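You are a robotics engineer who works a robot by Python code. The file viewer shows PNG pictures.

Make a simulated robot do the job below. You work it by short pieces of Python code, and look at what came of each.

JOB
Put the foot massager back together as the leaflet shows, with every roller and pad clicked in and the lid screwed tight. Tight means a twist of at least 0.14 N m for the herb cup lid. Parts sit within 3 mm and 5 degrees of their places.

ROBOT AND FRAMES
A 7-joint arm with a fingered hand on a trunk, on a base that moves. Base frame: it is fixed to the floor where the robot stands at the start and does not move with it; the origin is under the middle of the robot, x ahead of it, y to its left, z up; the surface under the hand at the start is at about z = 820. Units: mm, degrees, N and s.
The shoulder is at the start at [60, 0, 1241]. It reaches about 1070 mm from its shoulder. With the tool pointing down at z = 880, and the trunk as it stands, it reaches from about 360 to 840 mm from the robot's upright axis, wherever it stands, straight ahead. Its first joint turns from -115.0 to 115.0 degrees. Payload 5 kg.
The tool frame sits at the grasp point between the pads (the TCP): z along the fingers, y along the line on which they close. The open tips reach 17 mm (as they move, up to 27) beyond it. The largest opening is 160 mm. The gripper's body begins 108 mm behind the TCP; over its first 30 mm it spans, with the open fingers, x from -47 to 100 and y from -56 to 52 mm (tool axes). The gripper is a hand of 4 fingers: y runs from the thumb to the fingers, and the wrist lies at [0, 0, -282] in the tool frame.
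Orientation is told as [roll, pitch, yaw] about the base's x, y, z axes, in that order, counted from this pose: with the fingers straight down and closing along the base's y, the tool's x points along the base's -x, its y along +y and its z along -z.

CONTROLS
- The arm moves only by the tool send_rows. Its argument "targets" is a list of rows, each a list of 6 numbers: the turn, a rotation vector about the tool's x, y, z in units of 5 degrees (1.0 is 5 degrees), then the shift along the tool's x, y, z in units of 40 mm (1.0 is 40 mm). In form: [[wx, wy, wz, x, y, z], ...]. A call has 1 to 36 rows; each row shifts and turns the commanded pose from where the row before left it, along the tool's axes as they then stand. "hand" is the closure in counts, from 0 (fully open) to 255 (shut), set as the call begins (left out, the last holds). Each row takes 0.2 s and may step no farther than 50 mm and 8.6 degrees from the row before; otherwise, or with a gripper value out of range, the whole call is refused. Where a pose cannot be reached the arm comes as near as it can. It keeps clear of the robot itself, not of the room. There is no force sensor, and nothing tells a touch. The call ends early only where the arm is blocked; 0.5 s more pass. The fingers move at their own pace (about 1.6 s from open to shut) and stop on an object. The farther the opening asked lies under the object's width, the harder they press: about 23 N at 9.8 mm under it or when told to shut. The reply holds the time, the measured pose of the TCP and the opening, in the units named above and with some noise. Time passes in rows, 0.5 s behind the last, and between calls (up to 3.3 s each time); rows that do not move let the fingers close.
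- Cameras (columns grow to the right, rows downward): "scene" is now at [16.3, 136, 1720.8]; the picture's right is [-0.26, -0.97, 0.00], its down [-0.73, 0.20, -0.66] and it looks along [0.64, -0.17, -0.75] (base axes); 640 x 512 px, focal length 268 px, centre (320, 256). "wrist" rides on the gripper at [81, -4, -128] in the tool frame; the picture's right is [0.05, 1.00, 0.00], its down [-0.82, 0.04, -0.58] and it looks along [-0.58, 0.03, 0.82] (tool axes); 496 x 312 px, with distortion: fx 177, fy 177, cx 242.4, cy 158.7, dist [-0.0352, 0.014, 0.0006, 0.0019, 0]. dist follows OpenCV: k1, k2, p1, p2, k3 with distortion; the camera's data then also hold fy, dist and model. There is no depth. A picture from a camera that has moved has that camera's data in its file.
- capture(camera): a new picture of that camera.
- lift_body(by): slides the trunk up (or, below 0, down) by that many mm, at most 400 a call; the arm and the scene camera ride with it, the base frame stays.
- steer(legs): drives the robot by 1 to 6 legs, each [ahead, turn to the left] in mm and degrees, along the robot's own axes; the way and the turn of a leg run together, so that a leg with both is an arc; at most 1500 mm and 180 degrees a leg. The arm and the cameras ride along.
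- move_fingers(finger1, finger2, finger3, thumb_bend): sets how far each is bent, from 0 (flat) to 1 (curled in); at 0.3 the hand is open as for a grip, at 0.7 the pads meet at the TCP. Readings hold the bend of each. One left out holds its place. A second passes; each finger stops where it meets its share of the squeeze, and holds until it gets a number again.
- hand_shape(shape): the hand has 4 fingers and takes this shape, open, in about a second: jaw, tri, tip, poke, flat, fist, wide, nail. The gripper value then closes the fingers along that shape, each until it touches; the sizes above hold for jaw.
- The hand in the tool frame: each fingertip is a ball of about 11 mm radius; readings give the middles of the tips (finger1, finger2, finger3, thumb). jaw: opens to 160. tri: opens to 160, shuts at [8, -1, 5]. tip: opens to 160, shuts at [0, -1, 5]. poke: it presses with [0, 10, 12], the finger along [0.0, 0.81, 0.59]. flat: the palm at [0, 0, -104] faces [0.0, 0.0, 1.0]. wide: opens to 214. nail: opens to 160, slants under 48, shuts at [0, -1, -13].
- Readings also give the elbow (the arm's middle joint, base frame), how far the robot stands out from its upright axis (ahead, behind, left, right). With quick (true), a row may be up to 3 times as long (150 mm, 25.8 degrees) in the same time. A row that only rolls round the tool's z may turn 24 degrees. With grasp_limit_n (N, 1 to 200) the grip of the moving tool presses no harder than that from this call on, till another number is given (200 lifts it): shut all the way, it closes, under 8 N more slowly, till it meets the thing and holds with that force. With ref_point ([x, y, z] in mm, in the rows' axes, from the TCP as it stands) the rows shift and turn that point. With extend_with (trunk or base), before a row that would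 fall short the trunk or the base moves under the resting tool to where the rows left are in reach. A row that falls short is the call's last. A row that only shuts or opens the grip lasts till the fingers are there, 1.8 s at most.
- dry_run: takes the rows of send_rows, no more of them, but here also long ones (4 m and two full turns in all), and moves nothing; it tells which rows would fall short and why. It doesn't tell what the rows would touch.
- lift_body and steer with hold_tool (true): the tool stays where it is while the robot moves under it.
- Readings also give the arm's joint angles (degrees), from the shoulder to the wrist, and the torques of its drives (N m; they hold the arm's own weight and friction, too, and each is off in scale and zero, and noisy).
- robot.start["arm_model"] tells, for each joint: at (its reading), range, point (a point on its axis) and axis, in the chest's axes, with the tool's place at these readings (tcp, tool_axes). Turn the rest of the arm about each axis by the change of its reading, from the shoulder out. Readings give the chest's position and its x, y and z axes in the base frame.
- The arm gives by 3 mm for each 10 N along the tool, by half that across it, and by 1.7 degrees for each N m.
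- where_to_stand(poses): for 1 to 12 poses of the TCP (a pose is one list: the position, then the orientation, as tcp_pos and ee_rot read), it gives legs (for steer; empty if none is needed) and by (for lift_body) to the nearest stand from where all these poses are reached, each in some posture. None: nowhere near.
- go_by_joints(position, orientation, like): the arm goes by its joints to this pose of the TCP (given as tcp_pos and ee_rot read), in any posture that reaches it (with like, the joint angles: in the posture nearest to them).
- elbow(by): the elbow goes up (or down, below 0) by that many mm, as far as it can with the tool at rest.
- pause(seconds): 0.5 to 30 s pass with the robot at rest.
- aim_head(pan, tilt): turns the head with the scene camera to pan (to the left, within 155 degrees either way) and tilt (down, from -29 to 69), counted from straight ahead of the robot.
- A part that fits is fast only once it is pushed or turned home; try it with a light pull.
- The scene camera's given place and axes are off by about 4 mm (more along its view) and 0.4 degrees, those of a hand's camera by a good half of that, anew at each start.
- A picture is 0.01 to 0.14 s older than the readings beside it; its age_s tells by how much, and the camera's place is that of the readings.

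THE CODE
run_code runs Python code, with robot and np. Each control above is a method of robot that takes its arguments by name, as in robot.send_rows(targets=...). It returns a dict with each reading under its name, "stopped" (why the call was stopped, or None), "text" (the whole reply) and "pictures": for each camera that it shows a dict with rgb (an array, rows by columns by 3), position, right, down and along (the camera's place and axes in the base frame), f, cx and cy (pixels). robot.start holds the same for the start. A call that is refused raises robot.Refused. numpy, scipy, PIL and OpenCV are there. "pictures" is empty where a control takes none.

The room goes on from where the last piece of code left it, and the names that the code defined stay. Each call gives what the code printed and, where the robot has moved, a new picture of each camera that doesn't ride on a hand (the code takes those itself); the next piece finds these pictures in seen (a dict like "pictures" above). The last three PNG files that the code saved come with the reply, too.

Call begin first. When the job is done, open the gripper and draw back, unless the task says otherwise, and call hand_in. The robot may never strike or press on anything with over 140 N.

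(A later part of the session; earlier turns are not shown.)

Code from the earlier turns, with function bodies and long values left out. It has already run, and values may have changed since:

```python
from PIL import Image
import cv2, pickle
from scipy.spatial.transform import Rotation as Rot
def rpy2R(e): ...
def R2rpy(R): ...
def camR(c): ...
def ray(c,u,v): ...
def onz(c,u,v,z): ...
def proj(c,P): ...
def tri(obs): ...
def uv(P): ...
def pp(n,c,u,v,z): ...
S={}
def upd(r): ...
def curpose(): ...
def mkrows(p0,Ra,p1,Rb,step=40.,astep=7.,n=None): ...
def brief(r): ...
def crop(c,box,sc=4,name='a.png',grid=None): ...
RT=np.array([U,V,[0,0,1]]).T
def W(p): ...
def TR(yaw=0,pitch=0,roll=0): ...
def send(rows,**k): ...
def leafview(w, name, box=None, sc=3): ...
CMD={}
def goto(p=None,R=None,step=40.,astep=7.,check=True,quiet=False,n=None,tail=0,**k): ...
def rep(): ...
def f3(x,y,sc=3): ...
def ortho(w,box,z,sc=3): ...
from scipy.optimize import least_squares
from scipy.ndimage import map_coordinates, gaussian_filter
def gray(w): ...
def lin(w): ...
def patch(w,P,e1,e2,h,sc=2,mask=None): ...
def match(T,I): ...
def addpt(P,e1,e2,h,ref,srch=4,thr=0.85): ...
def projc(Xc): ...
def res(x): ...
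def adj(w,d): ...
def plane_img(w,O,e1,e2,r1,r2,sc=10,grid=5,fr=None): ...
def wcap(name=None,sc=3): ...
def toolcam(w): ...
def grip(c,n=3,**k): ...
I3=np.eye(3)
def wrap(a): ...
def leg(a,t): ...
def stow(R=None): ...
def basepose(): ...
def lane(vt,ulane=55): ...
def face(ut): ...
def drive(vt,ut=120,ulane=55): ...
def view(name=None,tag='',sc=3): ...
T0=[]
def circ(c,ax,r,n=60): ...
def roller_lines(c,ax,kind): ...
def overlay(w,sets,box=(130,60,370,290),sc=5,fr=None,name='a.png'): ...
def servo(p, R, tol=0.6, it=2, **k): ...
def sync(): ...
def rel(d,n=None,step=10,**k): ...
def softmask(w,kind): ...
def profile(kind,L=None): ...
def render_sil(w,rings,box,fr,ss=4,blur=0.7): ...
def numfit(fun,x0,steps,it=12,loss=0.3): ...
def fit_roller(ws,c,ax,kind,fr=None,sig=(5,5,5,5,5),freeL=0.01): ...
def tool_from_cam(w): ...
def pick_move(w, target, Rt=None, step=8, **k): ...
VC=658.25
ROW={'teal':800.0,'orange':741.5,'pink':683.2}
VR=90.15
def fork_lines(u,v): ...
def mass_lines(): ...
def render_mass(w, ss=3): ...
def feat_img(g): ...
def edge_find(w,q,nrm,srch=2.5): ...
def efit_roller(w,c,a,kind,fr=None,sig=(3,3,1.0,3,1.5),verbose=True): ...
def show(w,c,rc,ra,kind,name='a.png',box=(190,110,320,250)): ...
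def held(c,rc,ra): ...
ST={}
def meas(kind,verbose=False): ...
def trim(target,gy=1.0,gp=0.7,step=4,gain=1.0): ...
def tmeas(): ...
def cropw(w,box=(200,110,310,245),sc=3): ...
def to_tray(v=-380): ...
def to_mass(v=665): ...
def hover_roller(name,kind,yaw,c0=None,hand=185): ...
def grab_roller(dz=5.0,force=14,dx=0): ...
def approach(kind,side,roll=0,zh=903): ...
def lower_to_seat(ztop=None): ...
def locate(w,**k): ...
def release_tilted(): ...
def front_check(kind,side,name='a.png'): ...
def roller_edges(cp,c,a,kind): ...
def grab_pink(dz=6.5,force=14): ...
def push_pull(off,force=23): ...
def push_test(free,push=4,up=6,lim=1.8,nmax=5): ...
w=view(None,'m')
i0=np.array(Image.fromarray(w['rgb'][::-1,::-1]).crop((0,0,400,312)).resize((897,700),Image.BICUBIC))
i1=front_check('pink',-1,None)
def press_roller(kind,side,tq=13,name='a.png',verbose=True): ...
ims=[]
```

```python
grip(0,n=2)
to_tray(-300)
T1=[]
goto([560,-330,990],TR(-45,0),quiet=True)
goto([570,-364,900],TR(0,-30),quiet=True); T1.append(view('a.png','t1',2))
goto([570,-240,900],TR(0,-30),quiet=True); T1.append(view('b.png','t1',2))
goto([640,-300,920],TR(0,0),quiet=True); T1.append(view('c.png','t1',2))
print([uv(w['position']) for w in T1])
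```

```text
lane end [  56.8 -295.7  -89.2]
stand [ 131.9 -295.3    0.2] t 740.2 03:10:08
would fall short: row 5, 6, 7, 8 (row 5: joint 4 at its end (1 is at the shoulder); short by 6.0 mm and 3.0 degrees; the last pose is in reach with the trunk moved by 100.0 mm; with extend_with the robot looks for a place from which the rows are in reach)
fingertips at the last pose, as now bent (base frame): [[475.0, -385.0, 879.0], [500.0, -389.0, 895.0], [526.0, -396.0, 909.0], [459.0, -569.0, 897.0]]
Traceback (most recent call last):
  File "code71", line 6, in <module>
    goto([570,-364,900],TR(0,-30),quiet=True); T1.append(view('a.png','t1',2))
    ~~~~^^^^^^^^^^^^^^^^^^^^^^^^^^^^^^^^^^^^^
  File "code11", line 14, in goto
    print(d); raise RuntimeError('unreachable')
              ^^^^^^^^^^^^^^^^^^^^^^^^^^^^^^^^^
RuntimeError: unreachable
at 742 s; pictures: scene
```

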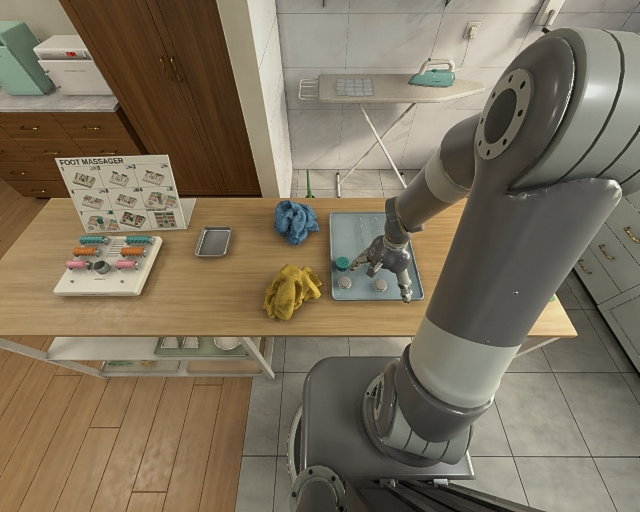

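```python
goto([630,-320,990],TR(-90,-10),quiet=True)
goto([630,-320,915],TR(-90,-25),quiet=True); T1.append(view('a.png','t1',2))
goto([640,-330,930],TR(-90,0),quiet=True); T1.append(view(None,'t1',2))
goto([670,-230,950],TR(-90,0),quiet=True); T1.append(view(None,'t1',2))
goto([670,-330,960],TR(-135,0),quiet=True)
goto([690,-350,915],TR(-180,-20),quiet=True); T1.append(view('b.png','t1',2))
print([uv(w['position']) for w in T1])
a=plane_img(T1[0],(0,-364,0),(1,0,0),(0,0,1),(730,580),(890,800),7)
b=plane_img(T1[3],(621,0,0),(0,1,0),(0,0,1),(-410,-260),(890,800),7)
Image.fromarray(np.vstack([a,b])).save('c.png')
```

```text
[array([ 624.74, -193.78,  995.95]), array([ 635.31, -251.86, 1056.89]), array([ 668.37, -151.21, 1077.49]), array([ 806.2 , -346.43, 1006.11])]
at 753 s; pictures: scene, a.png, b.png, c.png
```

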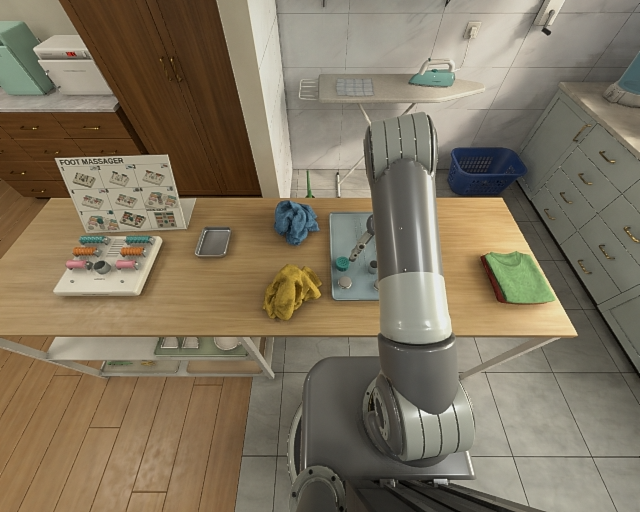

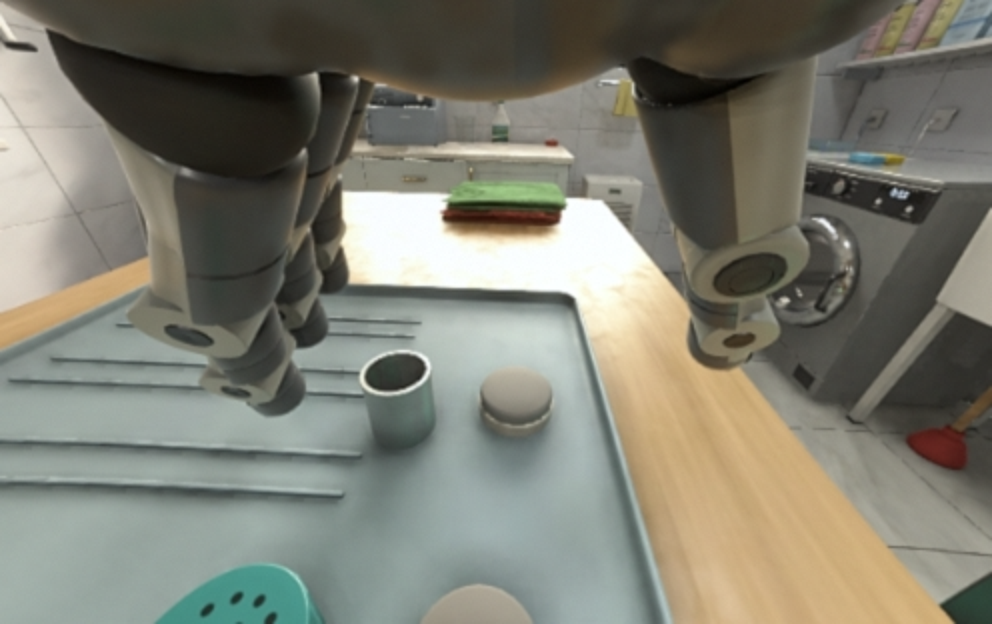

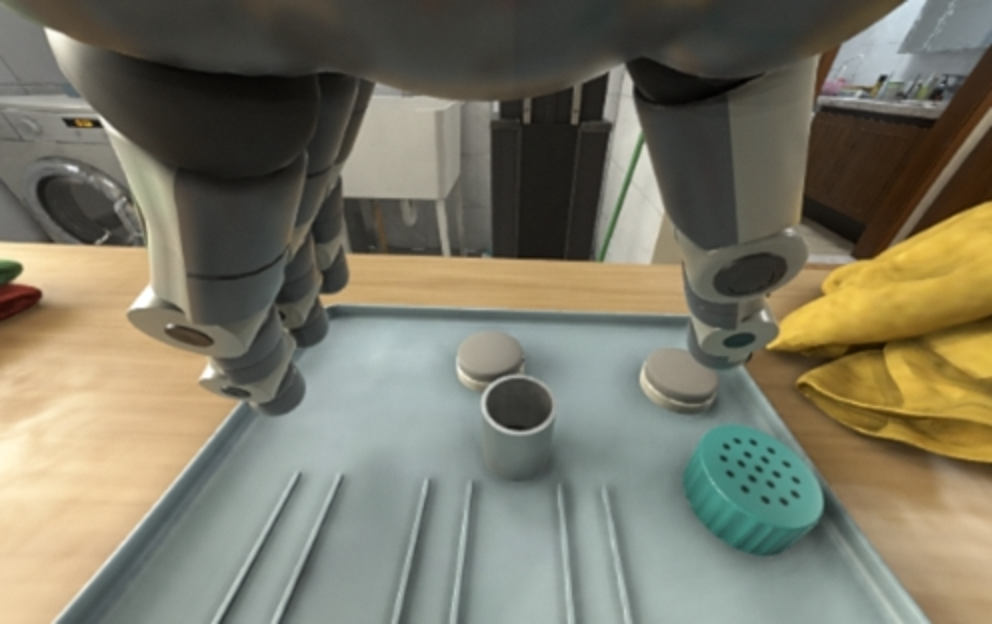

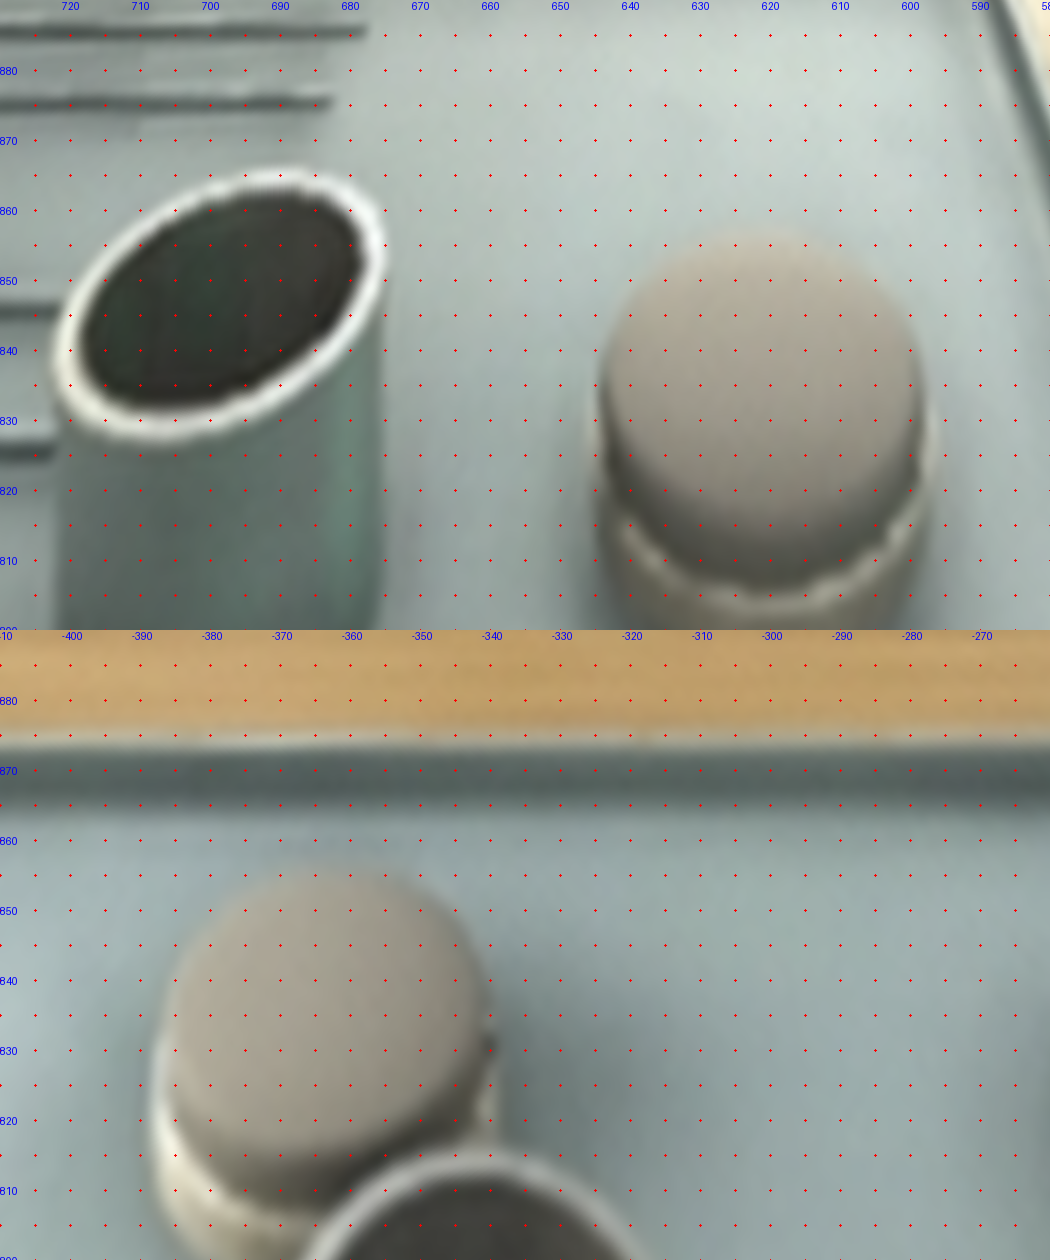

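```python
def fit_circle(ws,c,r,rng=(0,360),fr=None,sig=(3,3,3,2),srch=(3,2,1.5),up=(0,0,1),tilt=None,verbose=True,thr=6):
    # rng: angles counted from the direction toward the camera
    fr=RT if fr is None else fr; c=np.array(c,float); x=np.zeros(6); sg=np.array(list(sig)+[tilt or 0.01]*2)
    def pts_(w,x):
        cp=fr.T@w['position']; a0=np.arctan2(cp[1]-c[1],cp[0]-c[0])
        rs=rng if isinstance(rng[0],(tuple,list)) else [rng]
        t=a0+np.radians(np.concatenate([np.arange(a,b,8.) for a,b in rs])); Rm=Rot.from_rotvec(np.radians([x[4],x[5],0])).as_matrix()
        return c+x[:3]+(r+x[3])*np.stack([np.cos(t),np.sin(t),0*t],1)@Rm.T, np.stack([-np.sin(t),np.cos(t),0*t],1)@Rm.T
    for s in srch:
        D=[]
        for w in ws:
            P,T=pts_(w,x); q=proj(w,P@fr.T); t=proj(w,(P+0.1*T)@fr.T)-q; t/=np.linalg.norm(t,axis=1,keepdims=True); n=np.stack([-t[:,1],t[:,0]],1)
            d,st_=edge_find(w,q,n,s); ok=(st_>thr)&(q[:,0]>3)&(q[:,0]<492)&(q[:,1]>3)&(q[:,1]<308); D.append((w,q+d[:,None]*n,n,ok))
        def f(x): return np.concatenate([(((proj(w,pts_(w,x)[0]@fr.T)-tg)*n).sum(1)/0.3)[ok] for w,tg,n,ok in D]+[x/sg])
        so=least_squares(f,x,loss='cauchy'); x=so.x
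    if verbose: print('circle',c+x[:3],'r %.2f'%(r+x[3]),'tilt',x[4:],'n',[int(d[3].sum()) for d in D],'med %.2f'%(np.median(np.abs(so.fun[:-6]))*.3))
    return c+x[:3],r+x[3],x[4:]
fit_circle([T1[0],T1[1],T1[2],T0[5]],[620.5,-363.5,828.5],24.5,(-90,90))
fit_circle([T1[0],T1[1],T1[2],T1[3],T0[5]],[620.5,-363.5,836],22,(120,240))
fit_circle([T1[0],T1[1],T1[2],T1[3],T0[5]],[689.5,-343,865],15.5)
fit_circle([T1[0],T1[1],T1[2],T1[3],T0[5]],[689.5,-343,865],18.3,(100,260))
fit_circle([T1[0],T1[2],T1[3]],[689.5,-343,822],18,(-60,60),sig=(.5,.5,3,.5))
fit_circle([T1[1],T1[2],T1[3],T0[5],T0[0]],[711,-228,848],26.5,(100,260))
fit_circle([T1[1],T1[3],T0[0]],[711,-228,823],27,(-60,60),sig=(.5,.5,3,.5))
Z=[0,0,1]
L=[circ([620.5,-363.5,828.5],Z,24.5),circ([620.5,-363.5,822],Z,24.5),circ([620.5,-363.5,837],Z,21),circ([689.5,-343,865],Z,18.3),circ([689.5,-343,822],Z,18.3),circ([711,-228,848],Z,27),circ([711,-228,822],Z,27),circ([632,-232,828.5],Z,24.5),circ([632,-232,822],Z,24.5)]
a=overlay(T1[0],[(L,(255,0,0))],box=(170,150,290,240),sc=6,name=None); b=overlay(T1[3],[(L,(255,0,0))],box=(300,160,420,290),sc=6,name=None)
Image.fromarray(np.hstack([np.vstack([a,np.zeros((240,720,3),np.uint8)]),b])).save('a.png')
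```

```text
circle [ 621.35 -364.41  831.23] r 23.15 tilt [-0.  0.] n [23, 22, 20, 18] med 0.24
circle [ 621.17 -363.31  836.75] r 23.86 tilt [0. 0.] n [11, 15, 5, 15, 12] med 0.30
circle [ 688.99 -343.62  866.26] r 16.20 tilt [0. 0.] n [45, 45, 33, 45, 26] med 0.22
circle [ 688.97 -343.49  865.78] r 16.63 tilt [-0. -0.] n [20, 20, 15, 20, 11] med 0.16
circle [ 689.11 -343.43  823.08] r 18.02 tilt [ 0. -0.] n [9, 9, 9] med 0.18
circle [ 711.22 -228.64  851.06] r 24.39 tilt [-0.  0.] n [10, 16, 19, 16, 20] med 0.28
circle [ 710.44 -228.57  823.19] r 26.51 tilt [ 0. -0.] n [10, 15, 15] med 0.20
at 753 s; pictures: a.png
```

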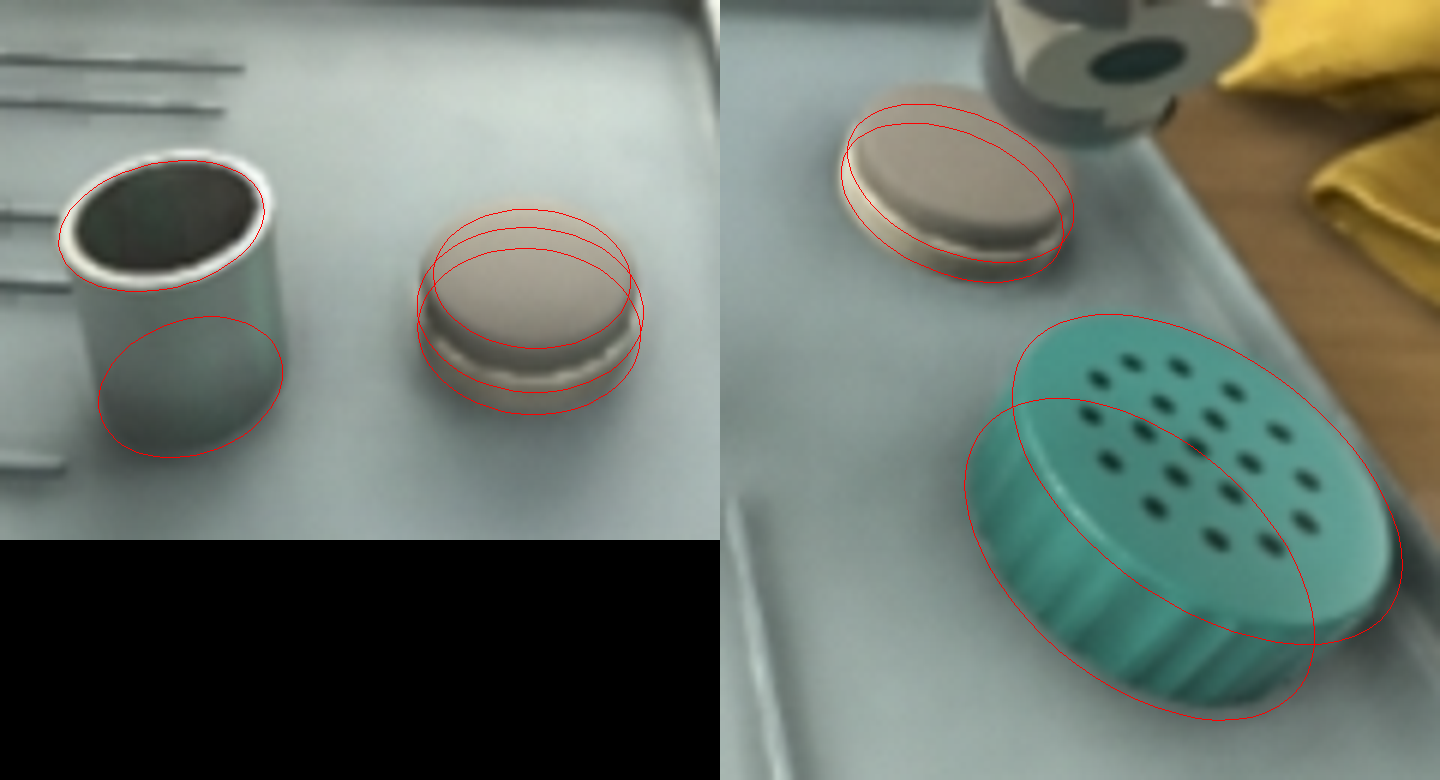

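```python
ZF=823.
def pad_lines(c):
    c=np.array(c,float); return [circ(c,Z,24),circ(c+[0,0,8],Z,24),circ(c+[0,0,14.5],Z,22.5)]
goto([660,-350,980],TR(-135,0),quiet=True)
goto([621,-363,960],TR(0,0),quiet=True,hand=153)
goto([621,-363,880],TR(0,0),quiet=True,step=20)
w=view(None,'g'); print(uv(tool_from_cam(w)[0]),S['finger_gap'],S['fingertips'])
c1=fit_circle([w],[621.2,-363.8,831],24,(-100,100),sig=(3,3,.05,1))
c2=fit_circle([w],[621.2,-363.8,838],22,(120,240),sig=(3,3,.05,1))
overlay(w,[(pad_lines([621.2,-363.8,ZF]),(255,0,0))],box=(170,110,340,260),sc=5)
```

```text
[ 619.68 -363.67  879.82] 63.7 [[30.1, 42.1, 5.5], [0.6, 41.8, 5.5], [-30.5, 42.0, 5.7], [-0.5, -44.9, 3.9]]
circle [ 624.52 -362.42  831.  ] r 24.87 tilt [0. 0.] n [22] med 0.20
circle [ 622.18 -362.57  838.  ] r 23.03 tilt [0. 0.] n [15] med 0.08
at 761 s; pictures: scene, a.png
```

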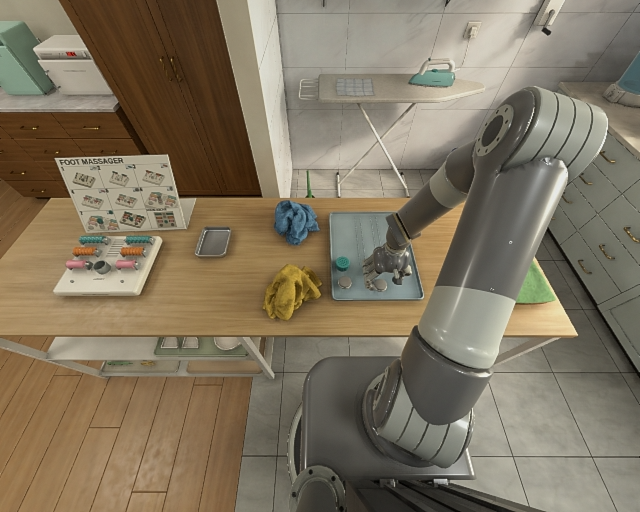

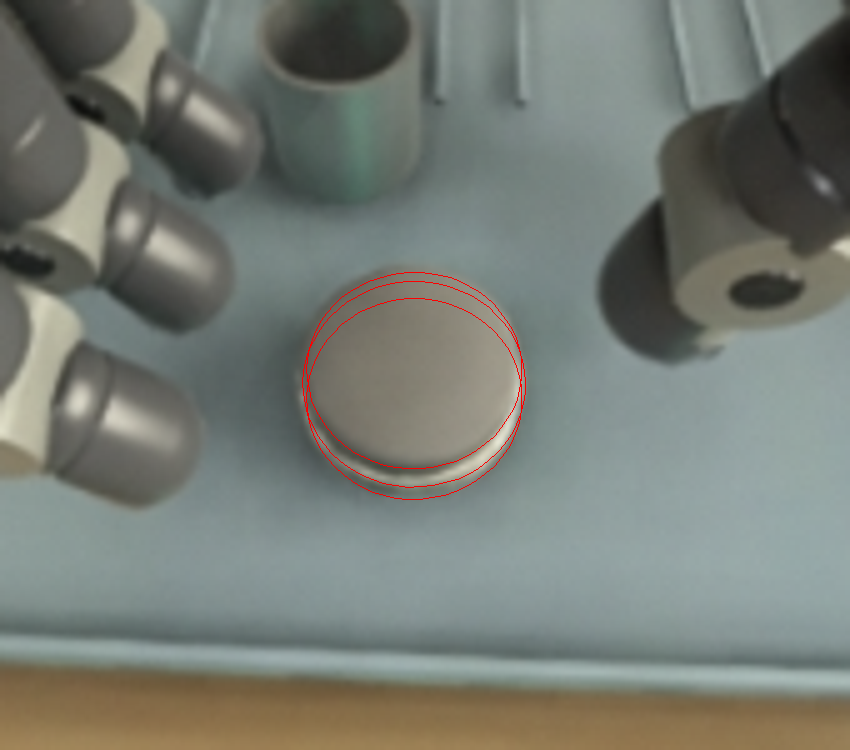

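```python
def fit_pad(w,c,fr=None,sig=(3,3,.3),zs=1,verbose=True):
    # c: centre of the pad's underside; zs=+1 if the frame's z is up, -1 in the tool frame
    fr=RT if fr is None else fr; c=np.array(c,float); cp=fr.T@w['position']; a0=np.arctan2(cp[1]-c[1],cp[0]-c[0])
    parts=[(23.0,15,np.arange(125,236,10)),(24.5,0,np.arange(-50,51,10)),(24.6,7,np.r_[np.arange(70,101,6),np.arange(-100,-69,6)])]
    P0=np.concatenate([np.stack([r*np.cos(a0+np.radians(t)),r*np.sin(a0+np.radians(t)),0*t+z*zs],1) for r,z,t in parts]); T=np.stack([-P0[:,1],P0[:,0],0*P0[:,0]],1)/24
    x=np.zeros(3)
    for s in (2.5,1.5,1.2):
        P=c+x+P0; q=proj(w,P@fr.T); t=proj(w,(P+0.1*T)@fr.T)-q; t/=np.linalg.norm(t,axis=1,keepdims=True); n=np.stack([-t[:,1],t[:,0]],1)
        d,st_=edge_find(w,q,n,s); ok=st_>5; tg=q+d[:,None]*n
        f=lambda x: np.concatenate([(((proj(w,(c+x+P0)@fr.T)-tg)*n).sum(1)/0.3)[ok],x/np.array(sig)])
        so=least_squares(f,x,loss='cauchy'); x=so.x
    if verbose: print('pad',c+x,'n',ok.sum(),'/',len(ok),'med %.2f'%(np.median(np.abs(so.fun[:-3]))*.3))
    return c+x
def pad_lines(c,zs=1):
    c=np.array(c,float); return [circ(c,Z,24.5),circ(c+[0,0,8*zs],Z,24.5),circ(c+[0,0,15*zs],Z,23)]
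pc=fit_pad(w,[622.3,-362.6,ZF])
def plain():
    w=view(None,'g'); print('tool',uv(tool_from_cam(w)[0]),'read',uv(curpose()[0]),'cmd',uv(CMD['p']),'gap',S['finger_gap'],'tq',S['joint torques'][1:6:2],'tips z',[t[2] for t in S['fingertips']]); return w
p=uv(tool_from_cam(w)[0])
pick_move(w,[pc[0],pc[1]+0.5,872],TR(0,0)); rel([0,0,-24],step=6); w=plain()
for i in range(4):
    rel([0,0,-2],step=1); w=plain()
p=uv(tool_from_cam(w)[0]); rc=fit_pad(toolcam(w),[0,0,p[2]-ZF],I3,zs=-1)
overlay(toolcam(w),[(pad_lines(rc,-1),(255,0,0))],box=(170,110,340,260),sc=5,fr=I3)
```

```text
pad [ 622.23 -362.59  823.  ] n 28 / 35 med 0.09
tool [ 621.23 -362.41  847.67] read [ 622.4 -362.2  847.9] cmd [ 623.55 -361.42  848.18] gap 63.7 tq [-17.89, -3.83, 0.08] tips z [5.5, 5.5, 5.7, 3.9]
tool [ 622.42 -362.86  845.44] read [ 622.3  -362.22  847.  ] cmd [ 623.55 -361.42  846.18] gap 63.7 tq [-17.89, -3.99, 0.16] tips z [5.5, 5.5, 5.7, 3.9]
tool [ 622.77 -363.23  844.43] read [ 622.96 -361.05  844.1 ] cmd [ 623.55 -361.42  844.18] gap 63.7 tq [-17.97, -4.11, 0.07] tips z [5.5, 5.5, 5.7, 3.9]
tool [ 622.39 -362.57  842.96] read [ 622.54 -362.37  842.5 ] cmd [ 623.55 -361.42  842.18] gap 63.8 tq [-17.82, -3.61, -0.01] tips z [5.5, 5.5, 5.7, 3.9]
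tool [ 622.5  -361.94  842.25] read [ 622.44 -362.39  842.4 ] cmd [ 623.55 -361.42  840.18] gap 63.8 tq [-15.99, -2.49, 0.16] tips z [5.5, 5.5, 5.7, 3.9]
pad [ 0.18 -0.35 19.36] n 29 / 35 med 0.11
at 769 s; pictures: scene, a.png
```

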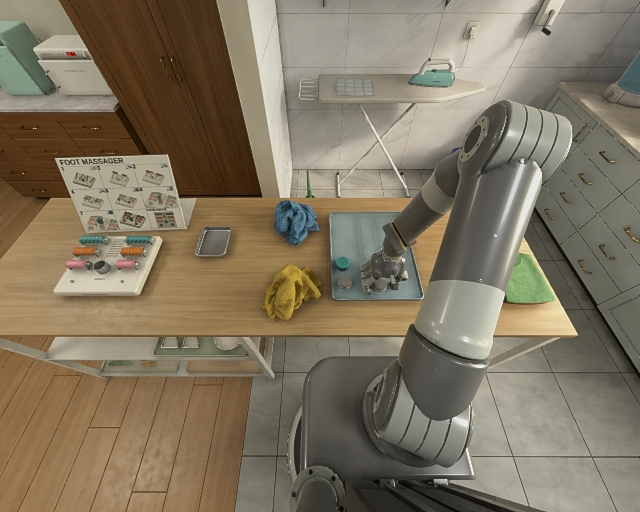

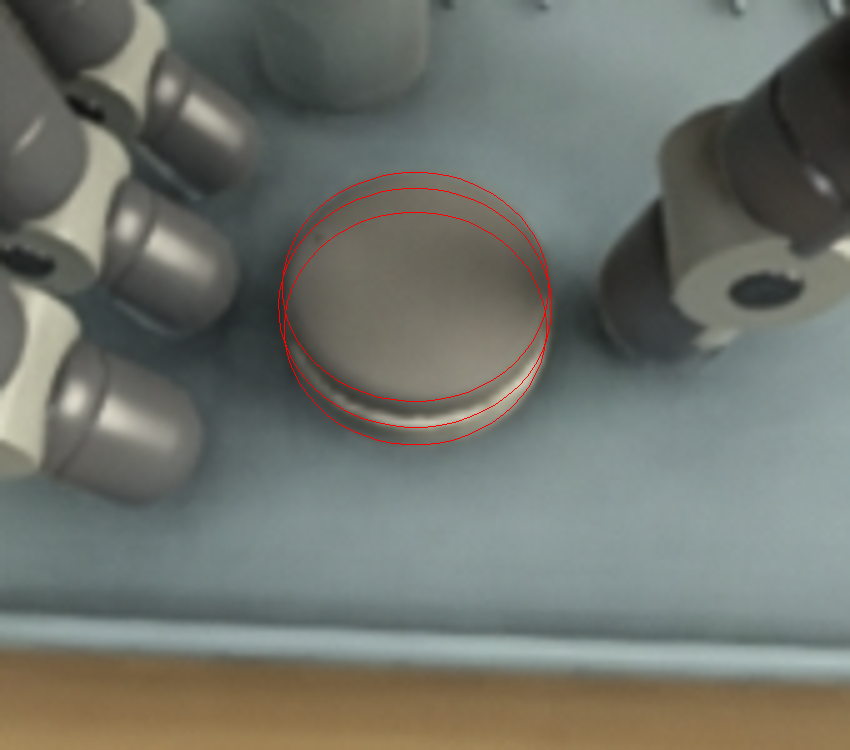

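```python
rel([0,0,2],step=1)
r=grip(255,n=6,grasp_limit_n=10); print(r['finger_gap'],r['fingertips'])
w=plain(); a=cropw(w,(170,110,340,260),4)
rel([0,0,20],step=4); w=plain(); print(S['fingertips'])
rc=fit_pad(toolcam(w),[0,0,19.5],I3,zs=-1,sig=(3,3,1))
b=overlay(toolcam(w),[(pad_lines(rc,-1),(255,0,0))],box=(170,110,340,260),sc=4,fr=I3,name=None)
Image.fromarray(np.hstack([a,b])).save('a.png')
```

```text
31.8 [[30.0, 16.9, 7.7], [-0.2, 33.1, 5.8], [-29.6, 16.7, 5.9], [0.0, -32.7, 3.8]]
tool [ 622.52 -361.2   842.68] read [ 622.53 -360.94  842.5 ] cmd [ 623.55 -361.42  842.18] gap 27.1 tq [-17.39, -3.48, 0.13] tips z [6.6, 5.8, 6.1, 4.4]
tool [ 622.24 -362.23  861.41] read [ 622.98 -362.99  861.  ] cmd [ 623.55 -361.42  862.18] gap 25.3 tq [-17.41, -4.31, 0.02] tips z [5.1, 5.8, 5.0, 3.7]
[[30.0, 7.5, 5.1], [-0.2, 33.1, 5.8], [-30.4, 7.6, 5.0], [0.3, -29.6, 3.7]]
pad [-3.4   1.49 26.72] n 22 / 35 med 0.20
at 774 s; pictures: scene, a.png
```

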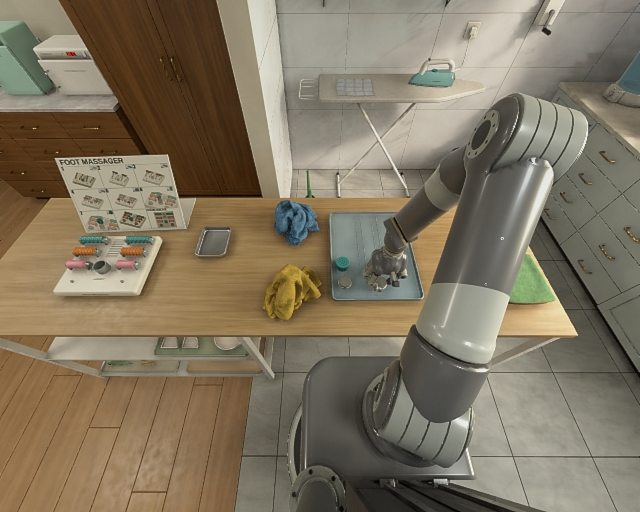

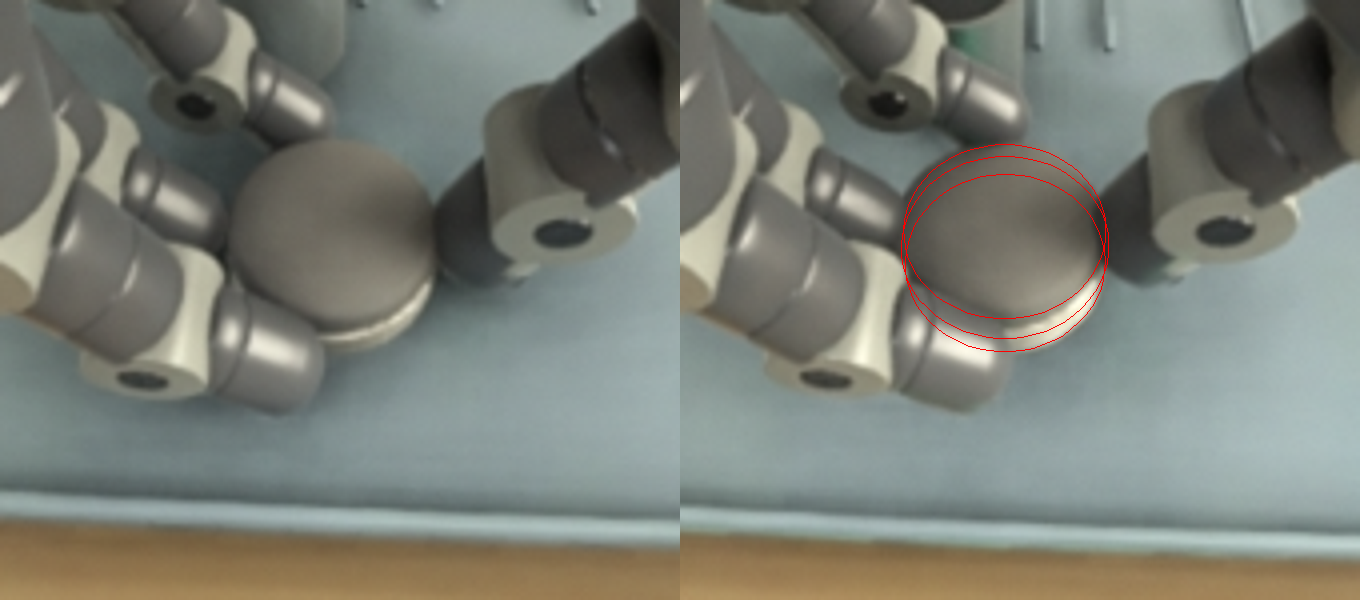

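```python
rel([0,0,-15],step=3); plain()
grip(153,n=5,grasp_limit_n=14)
rel([0,0,8],step=4); w=plain(); p=uv(tool_from_cam(w)[0])
rc=fit_pad(toolcam(w),[0,0,p[2]-ZF],I3,zs=-1)
overlay(toolcam(w),[(pad_lines(rc,-1),(255,0,0))],box=(170,110,340,260),sc=4,fr=I3); print(S['fingertips'],S['bend'])
```

```text
tool [ 623.42 -364.47  846.89] read [ 622.32 -363.24  847.6 ] cmd [ 623.55 -361.42  847.18] gap 23.6 tq [-18.12, -3.67, 0.12] tips z [6.0, 5.8, 6.0, 3.7]
tool [ 621.37 -362.84  854.55] read [ 621.75 -362.03  854.5 ] cmd [ 623.55 -361.42  855.18] gap 63.6 tq [-17.27, -4.02, 0.04] tips z [6.8, 5.9, 6.5, 4.2]
pad [-2.74  0.65 31.49] n 18 / 35 med 0.43
[[29.7, 42.1, 6.8], [0.2, 42.9, 5.9], [-30.3, 42.4, 6.5], [0.1, -45.2, 4.2]] [0.54, 0.54, 0.54, 0.54]
at 779 s; pictures: scene, a.png
```

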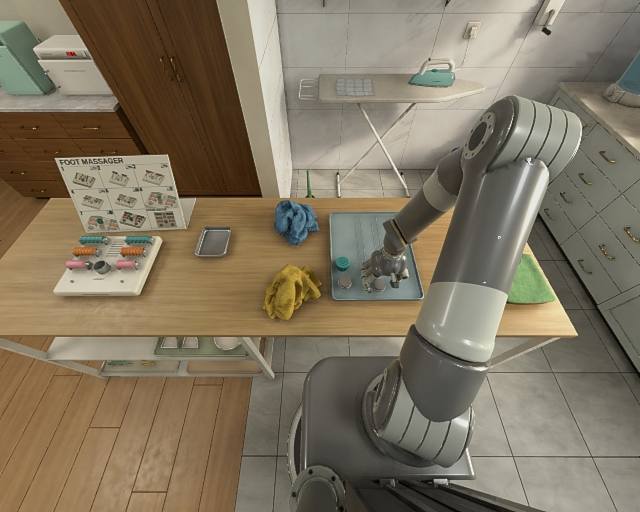

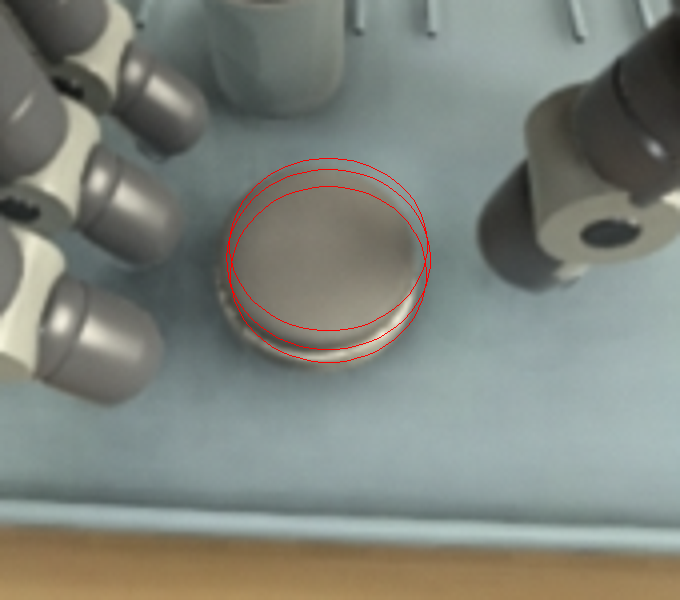

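```python
def fit_pad2(w,c,**k):
    # coarse search, then the edge fit
    fr=k.get('fr'); fr=RT if fr is None else fr; zs=k.get('zs',1); best=None
    img=gaussian_filter(w['rgb'].astype(float),(0.7,0.7,0)); gy,gx=np.gradient(img,axis=(0,1)); g=np.sqrt((gx**2+gy**2).sum(2)); g=np.minimum(g,10)
    c=np.array(c,float); cp=fr.T@w['position']; a0=np.arctan2(cp[1]-c[1],cp[0]-c[0])
    parts=[(23.0,15,np.arange(110,251,7)),(24.5,0,np.arange(-50,51,7)),(24.6,7,np.r_[np.arange(70,101,6),np.arange(-100,-69,6)]),(23,8,np.arange(-50,51,7))]
    P0=np.concatenate([np.stack([r*np.cos(a0+np.radians(t)),r*np.sin(a0+np.radians(t)),0*t+z*zs],1) for r,z,t in parts])
    for dx in np.arange(-6,6.1,0.75):
        for dy in np.arange(-6,6.1,0.75):
            q=proj(w,(c+[dx,dy,0]+P0)@fr.T); s=map_coordinates(g,[q[:,1],q[:,0]],order=1).mean()
            if best is None or s>best[0]: best=(s,dx,dy)
    return fit_pad(w,c+[best[1],best[2],0],**k)
def pinch_pad(w,yaw,c0,roll=1.5):
    pc=fit_pad2(w,[c0[0],c0[1],ZF]); R=TR(yaw,0,roll)
    tg=pc-uv(R@np.array([0,-1.2,19.4])); pick_move(w,tg+[0,0,6],R,step=5); w=plain()
    pc=fit_pad2(w,pc); tg=pc-uv(R@np.array([0,-1.2,19.4])); free=S['joint torques'][1]
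    pick_move(w,tg+[0,0,0.5],R,step=2); w=plain()
    for i in range(3):
        if S['joint torques'][1]>free+0.6: break
        rel([0,0,-1],step=1); w=plain()
    p,Rt=tool_from_cam(w); print('pad in tool',Rt.T@(W(fit_pad2(w,pc))-p))
    r=upd(robot.move_fingers(finger2=0.8,thumb_bend=0.8)); upd(robot.pause(seconds=1)); print(S['fingertips'],S['bend'])
    w=plain(); a=cropw(w,(170,110,340,260),4)
    rel([0,0,15],step=3); upd(robot.pause(seconds=2)); w=plain(); print(S['fingertips'])
    ST['rc']=fit_pad2(toolcam(w),[0,-1,19.5],fr=I3,zs=-1,sig=(3,3,1))
    b=overlay(toolcam(w),[(pad_lines(ST['rc'],-1),(255,0,0))],box=(170,110,340,260),sc=4,fr=I3,name=None)
    Image.fromarray(np.hstack([a,b])).save('a.png')
pinch_pad(w,0,[621,-360])
```

```text
pad [ 621.61 -359.09  822.74] n 29 / 35 med 0.21
tool [ 622.14 -358.41  848.62] read [ 622.1  -358.07  848.9 ] cmd [ 623.78 -356.98  848.79] gap 63.3 tq [-17.81, -4.14, 0.14] tips z [6.8, 5.9, 6.5, 4.2]
pad [ 622.44 -359.23  822.7 ] n 30 / 35 med 0.21
tool [ 622.97 -358.44  843.56] read [ 622.06 -356.95  843.9 ] cmd [ 624.09 -357.1   842.79] gap 63.2 tq [-17.03, -3.62, 0.05] tips z [6.8, 5.9, 6.5, 4.1]
pad [ 622.95 -358.54  822.61] n 32 / 35 med 0.14
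pad in tool [ 0.09 -0.57 20.95]
[[29.7, 42.1, 6.8], [-0.2, 22.0, 2.6], [-30.3, 42.4, 6.5], [0.4, -41.1, 5.1]] [0.54, 0.66, 0.54, 0.57]
tool [ 623.32 -359.32  844.03] read [ 623.07 -358.26  844.9 ] cmd [ 624.09 -357.1   842.79] gap 73.8 tq [-16.81, -3.39, -0.05] tips z [6.8, 2.6, 6.5, 5.1]
tool [ 621.87 -358.5   857.27] read [ 623.22 -357.1   857.6 ] cmd [ 624.09 -357.1   857.79] gap 74.3 tq [-17.63, -3.89, 0.09] tips z [6.8, 2.5, 6.5, 5.8]
[[29.7, 42.1, 6.8], [-0.2, 21.0, 2.5], [-30.3, 42.4, 6.5], [0.1, -40.7, 5.8]]
pad [-0.56 -8.44 22.4 ] n 30 / 35 med 0.17
at 789 s; pictures: scene, a.png
```

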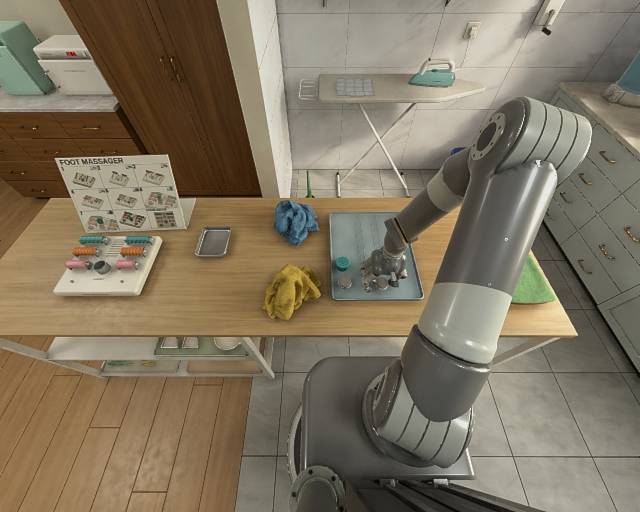

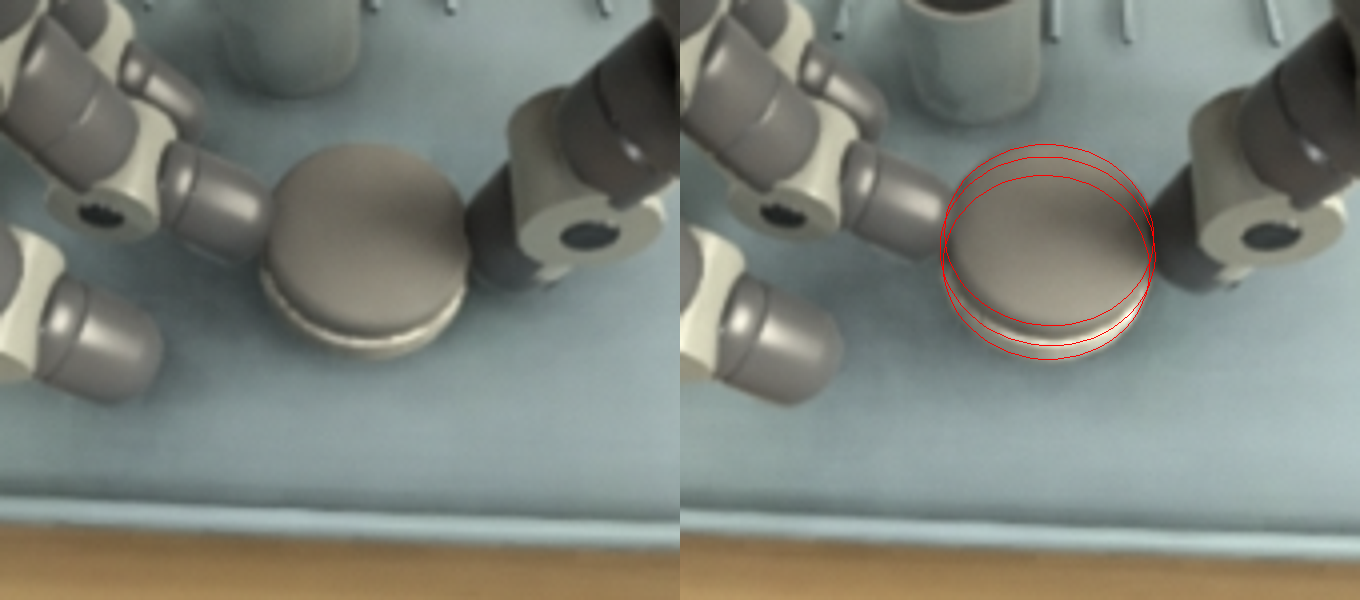

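```python
rel([0,0,-11.5],step=3); plain()
grip(140,n=4); rel([0,0,40],step=8); goto([640,-400,930],TR(0,0),quiet=True)
upd(robot.hand_shape(shape='nail')); upd(robot.pause(seconds=1)); print(S['fingertips'],S['finger_gap'])
out=[]
for c in (150,170,180,195):
    r=grip(c,n=4); upd(robot.pause(seconds=0.5)); print(c,S['finger_gap'],S['fingertips'],S['bend'])
    w=wcap(); out.append(plane_img(toolcam(w),(0,0,0),(0,1,0),(0,0,1),(75,-75),(-60,45),5,10,I3))
Image.fromarray(np.vstack([np.hstack(out[:2]),np.hstack(out[2:])])).save('a.png')
```

```text
tool [ 622.36 -358.18  846.69] read [ 622.31 -357.61  845.6 ] cmd [ 624.09 -357.1   846.29] gap 74.3 tq [-17.72, -3.88, 0.08] tips z [6.8, 2.5, 6.5, 5.8]
[[30.4, 125.4, -14.9], [0.0, 90.9, 5.6], [-30.2, 124.0, -14.6], [-0.5, -93.2, 3.3]] 159.9
150 65.7 [[30.3, 124.4, -15.1], [-0.6, 42.9, 2.0], [-30.6, 124.7, -15.1], [-0.7, -46.9, -0.2]] [0.01, 0.54, 0.01, 0.47]
170 53.1 [[30.3, 122.8, -13.0], [-0.2, 36.6, -7.6], [-30.3, 124.0, -14.3], [-0.2, -38.4, -10.0]] [0.03, 0.6, 0.01, 0.42]
180 48.1 [[29.8, 124.4, -15.2], [0.5, 34.2, -12.4], [-30.0, 122.2, -12.2], [0.5, -35.7, -13.8]] [0.02, 0.62, 0.02, 0.46]
195 38.0 [[29.8, 124.4, -15.2], [-0.2, 29.5, -11.6], [-29.8, 124.0, -14.9], [-0.4, -32.3, -14.2]] [0.02, 0.65, 0.02, 0.5]
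at 806 s; pictures: scene, a.png
```

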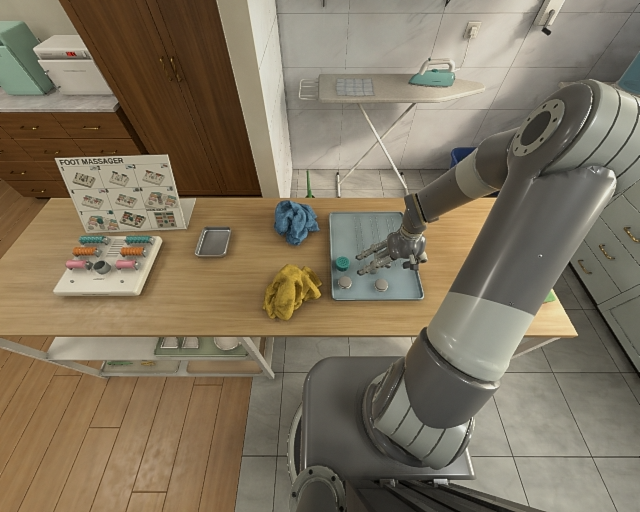

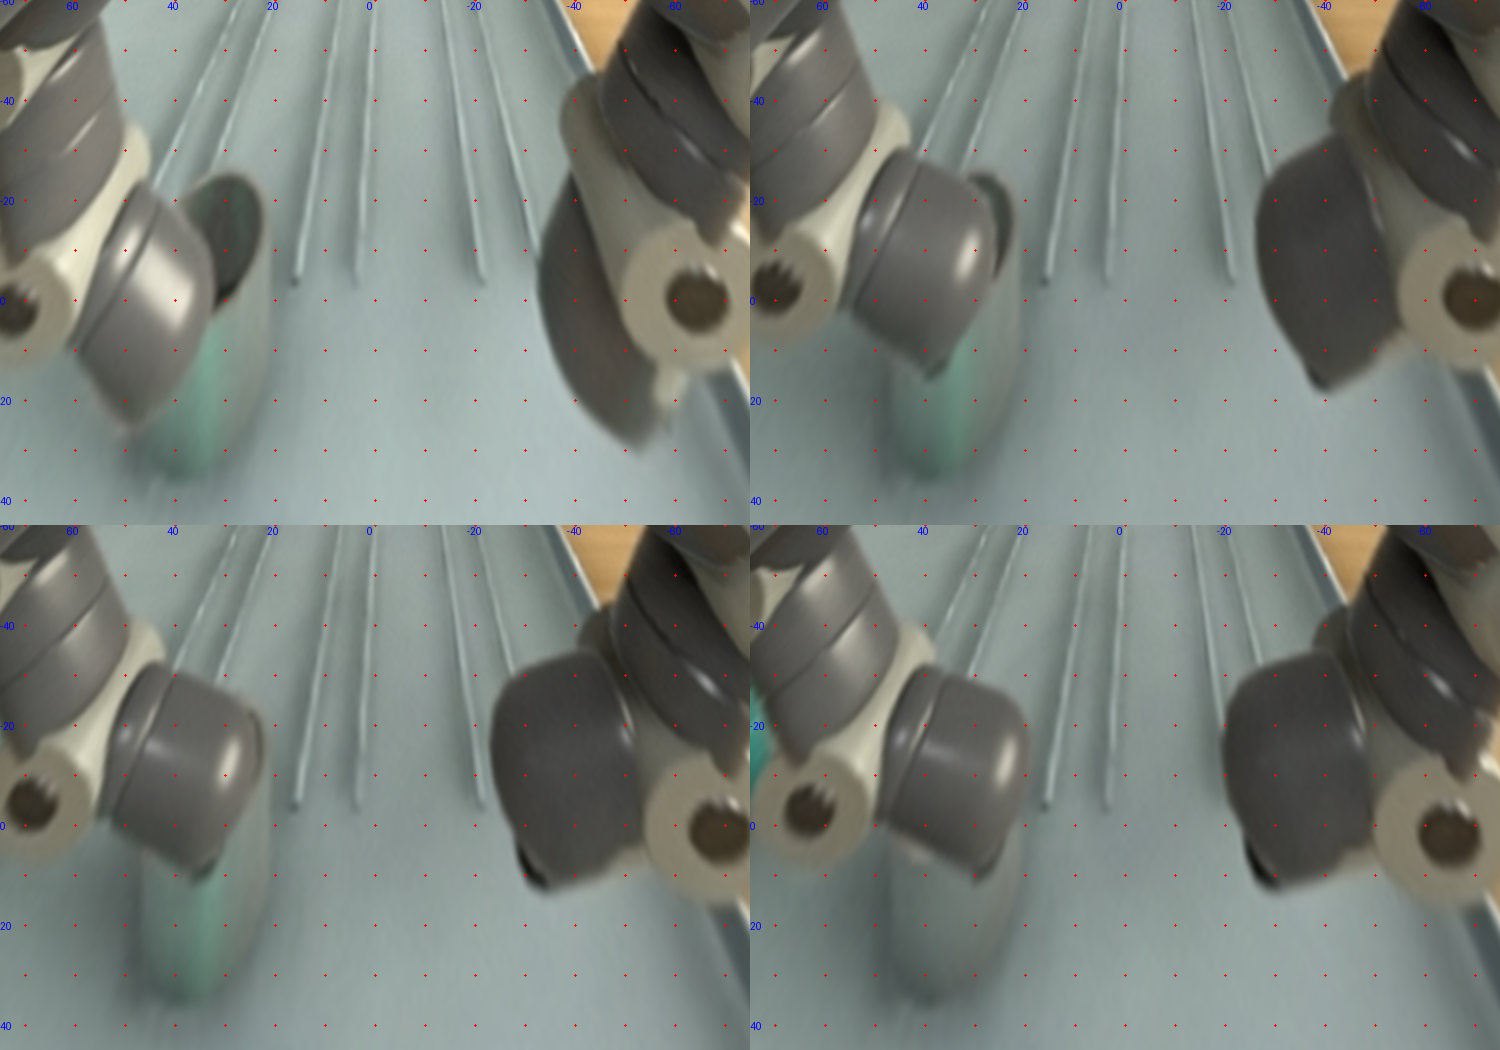

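```python
grip(160,n=3)
goto([640,-380,950],TR(-90,0),quiet=True)
w=view(None,'g'); a=plane_img(w,(0,0,826),(0,1,0),(1,0,0),(-300,-520),(740,550),3.5,10)
goto([622,-359,930],TR(-170,0),quiet=True)
goto([622,-359,865],TR(-170,0),quiet=True,step=15)
w=plain(); pc=fit_pad2(w,[622,-361,ZF]); print(S['fingertips'])
b=overlay(w,[(pad_lines(pc),(255,0,0))],box=(20,90,340,312),sc=3,name=None)
Image.fromarray(np.hstack([a,b[:a.shape[0]]])).save('a.png')
```

```text
tool [ 620.12 -359.21  862.84] read [ 620.71 -359.19  864.  ] cmd [ 622. -359.  865.] gap 59.7 tq [-17.07, -5.02, 0.1] tips z [-15.2, -3.2, -14.9, -4.7]
pad [ 619.64 -367.49  818.77] n 28 / 35 med 0.20
[[29.8, 124.4, -15.2], [-0.2, 39.9, -3.2], [-29.8, 124.0, -14.9], [0.0, -43.2, -4.7]]
at 815 s; pictures: scene, a.png
```

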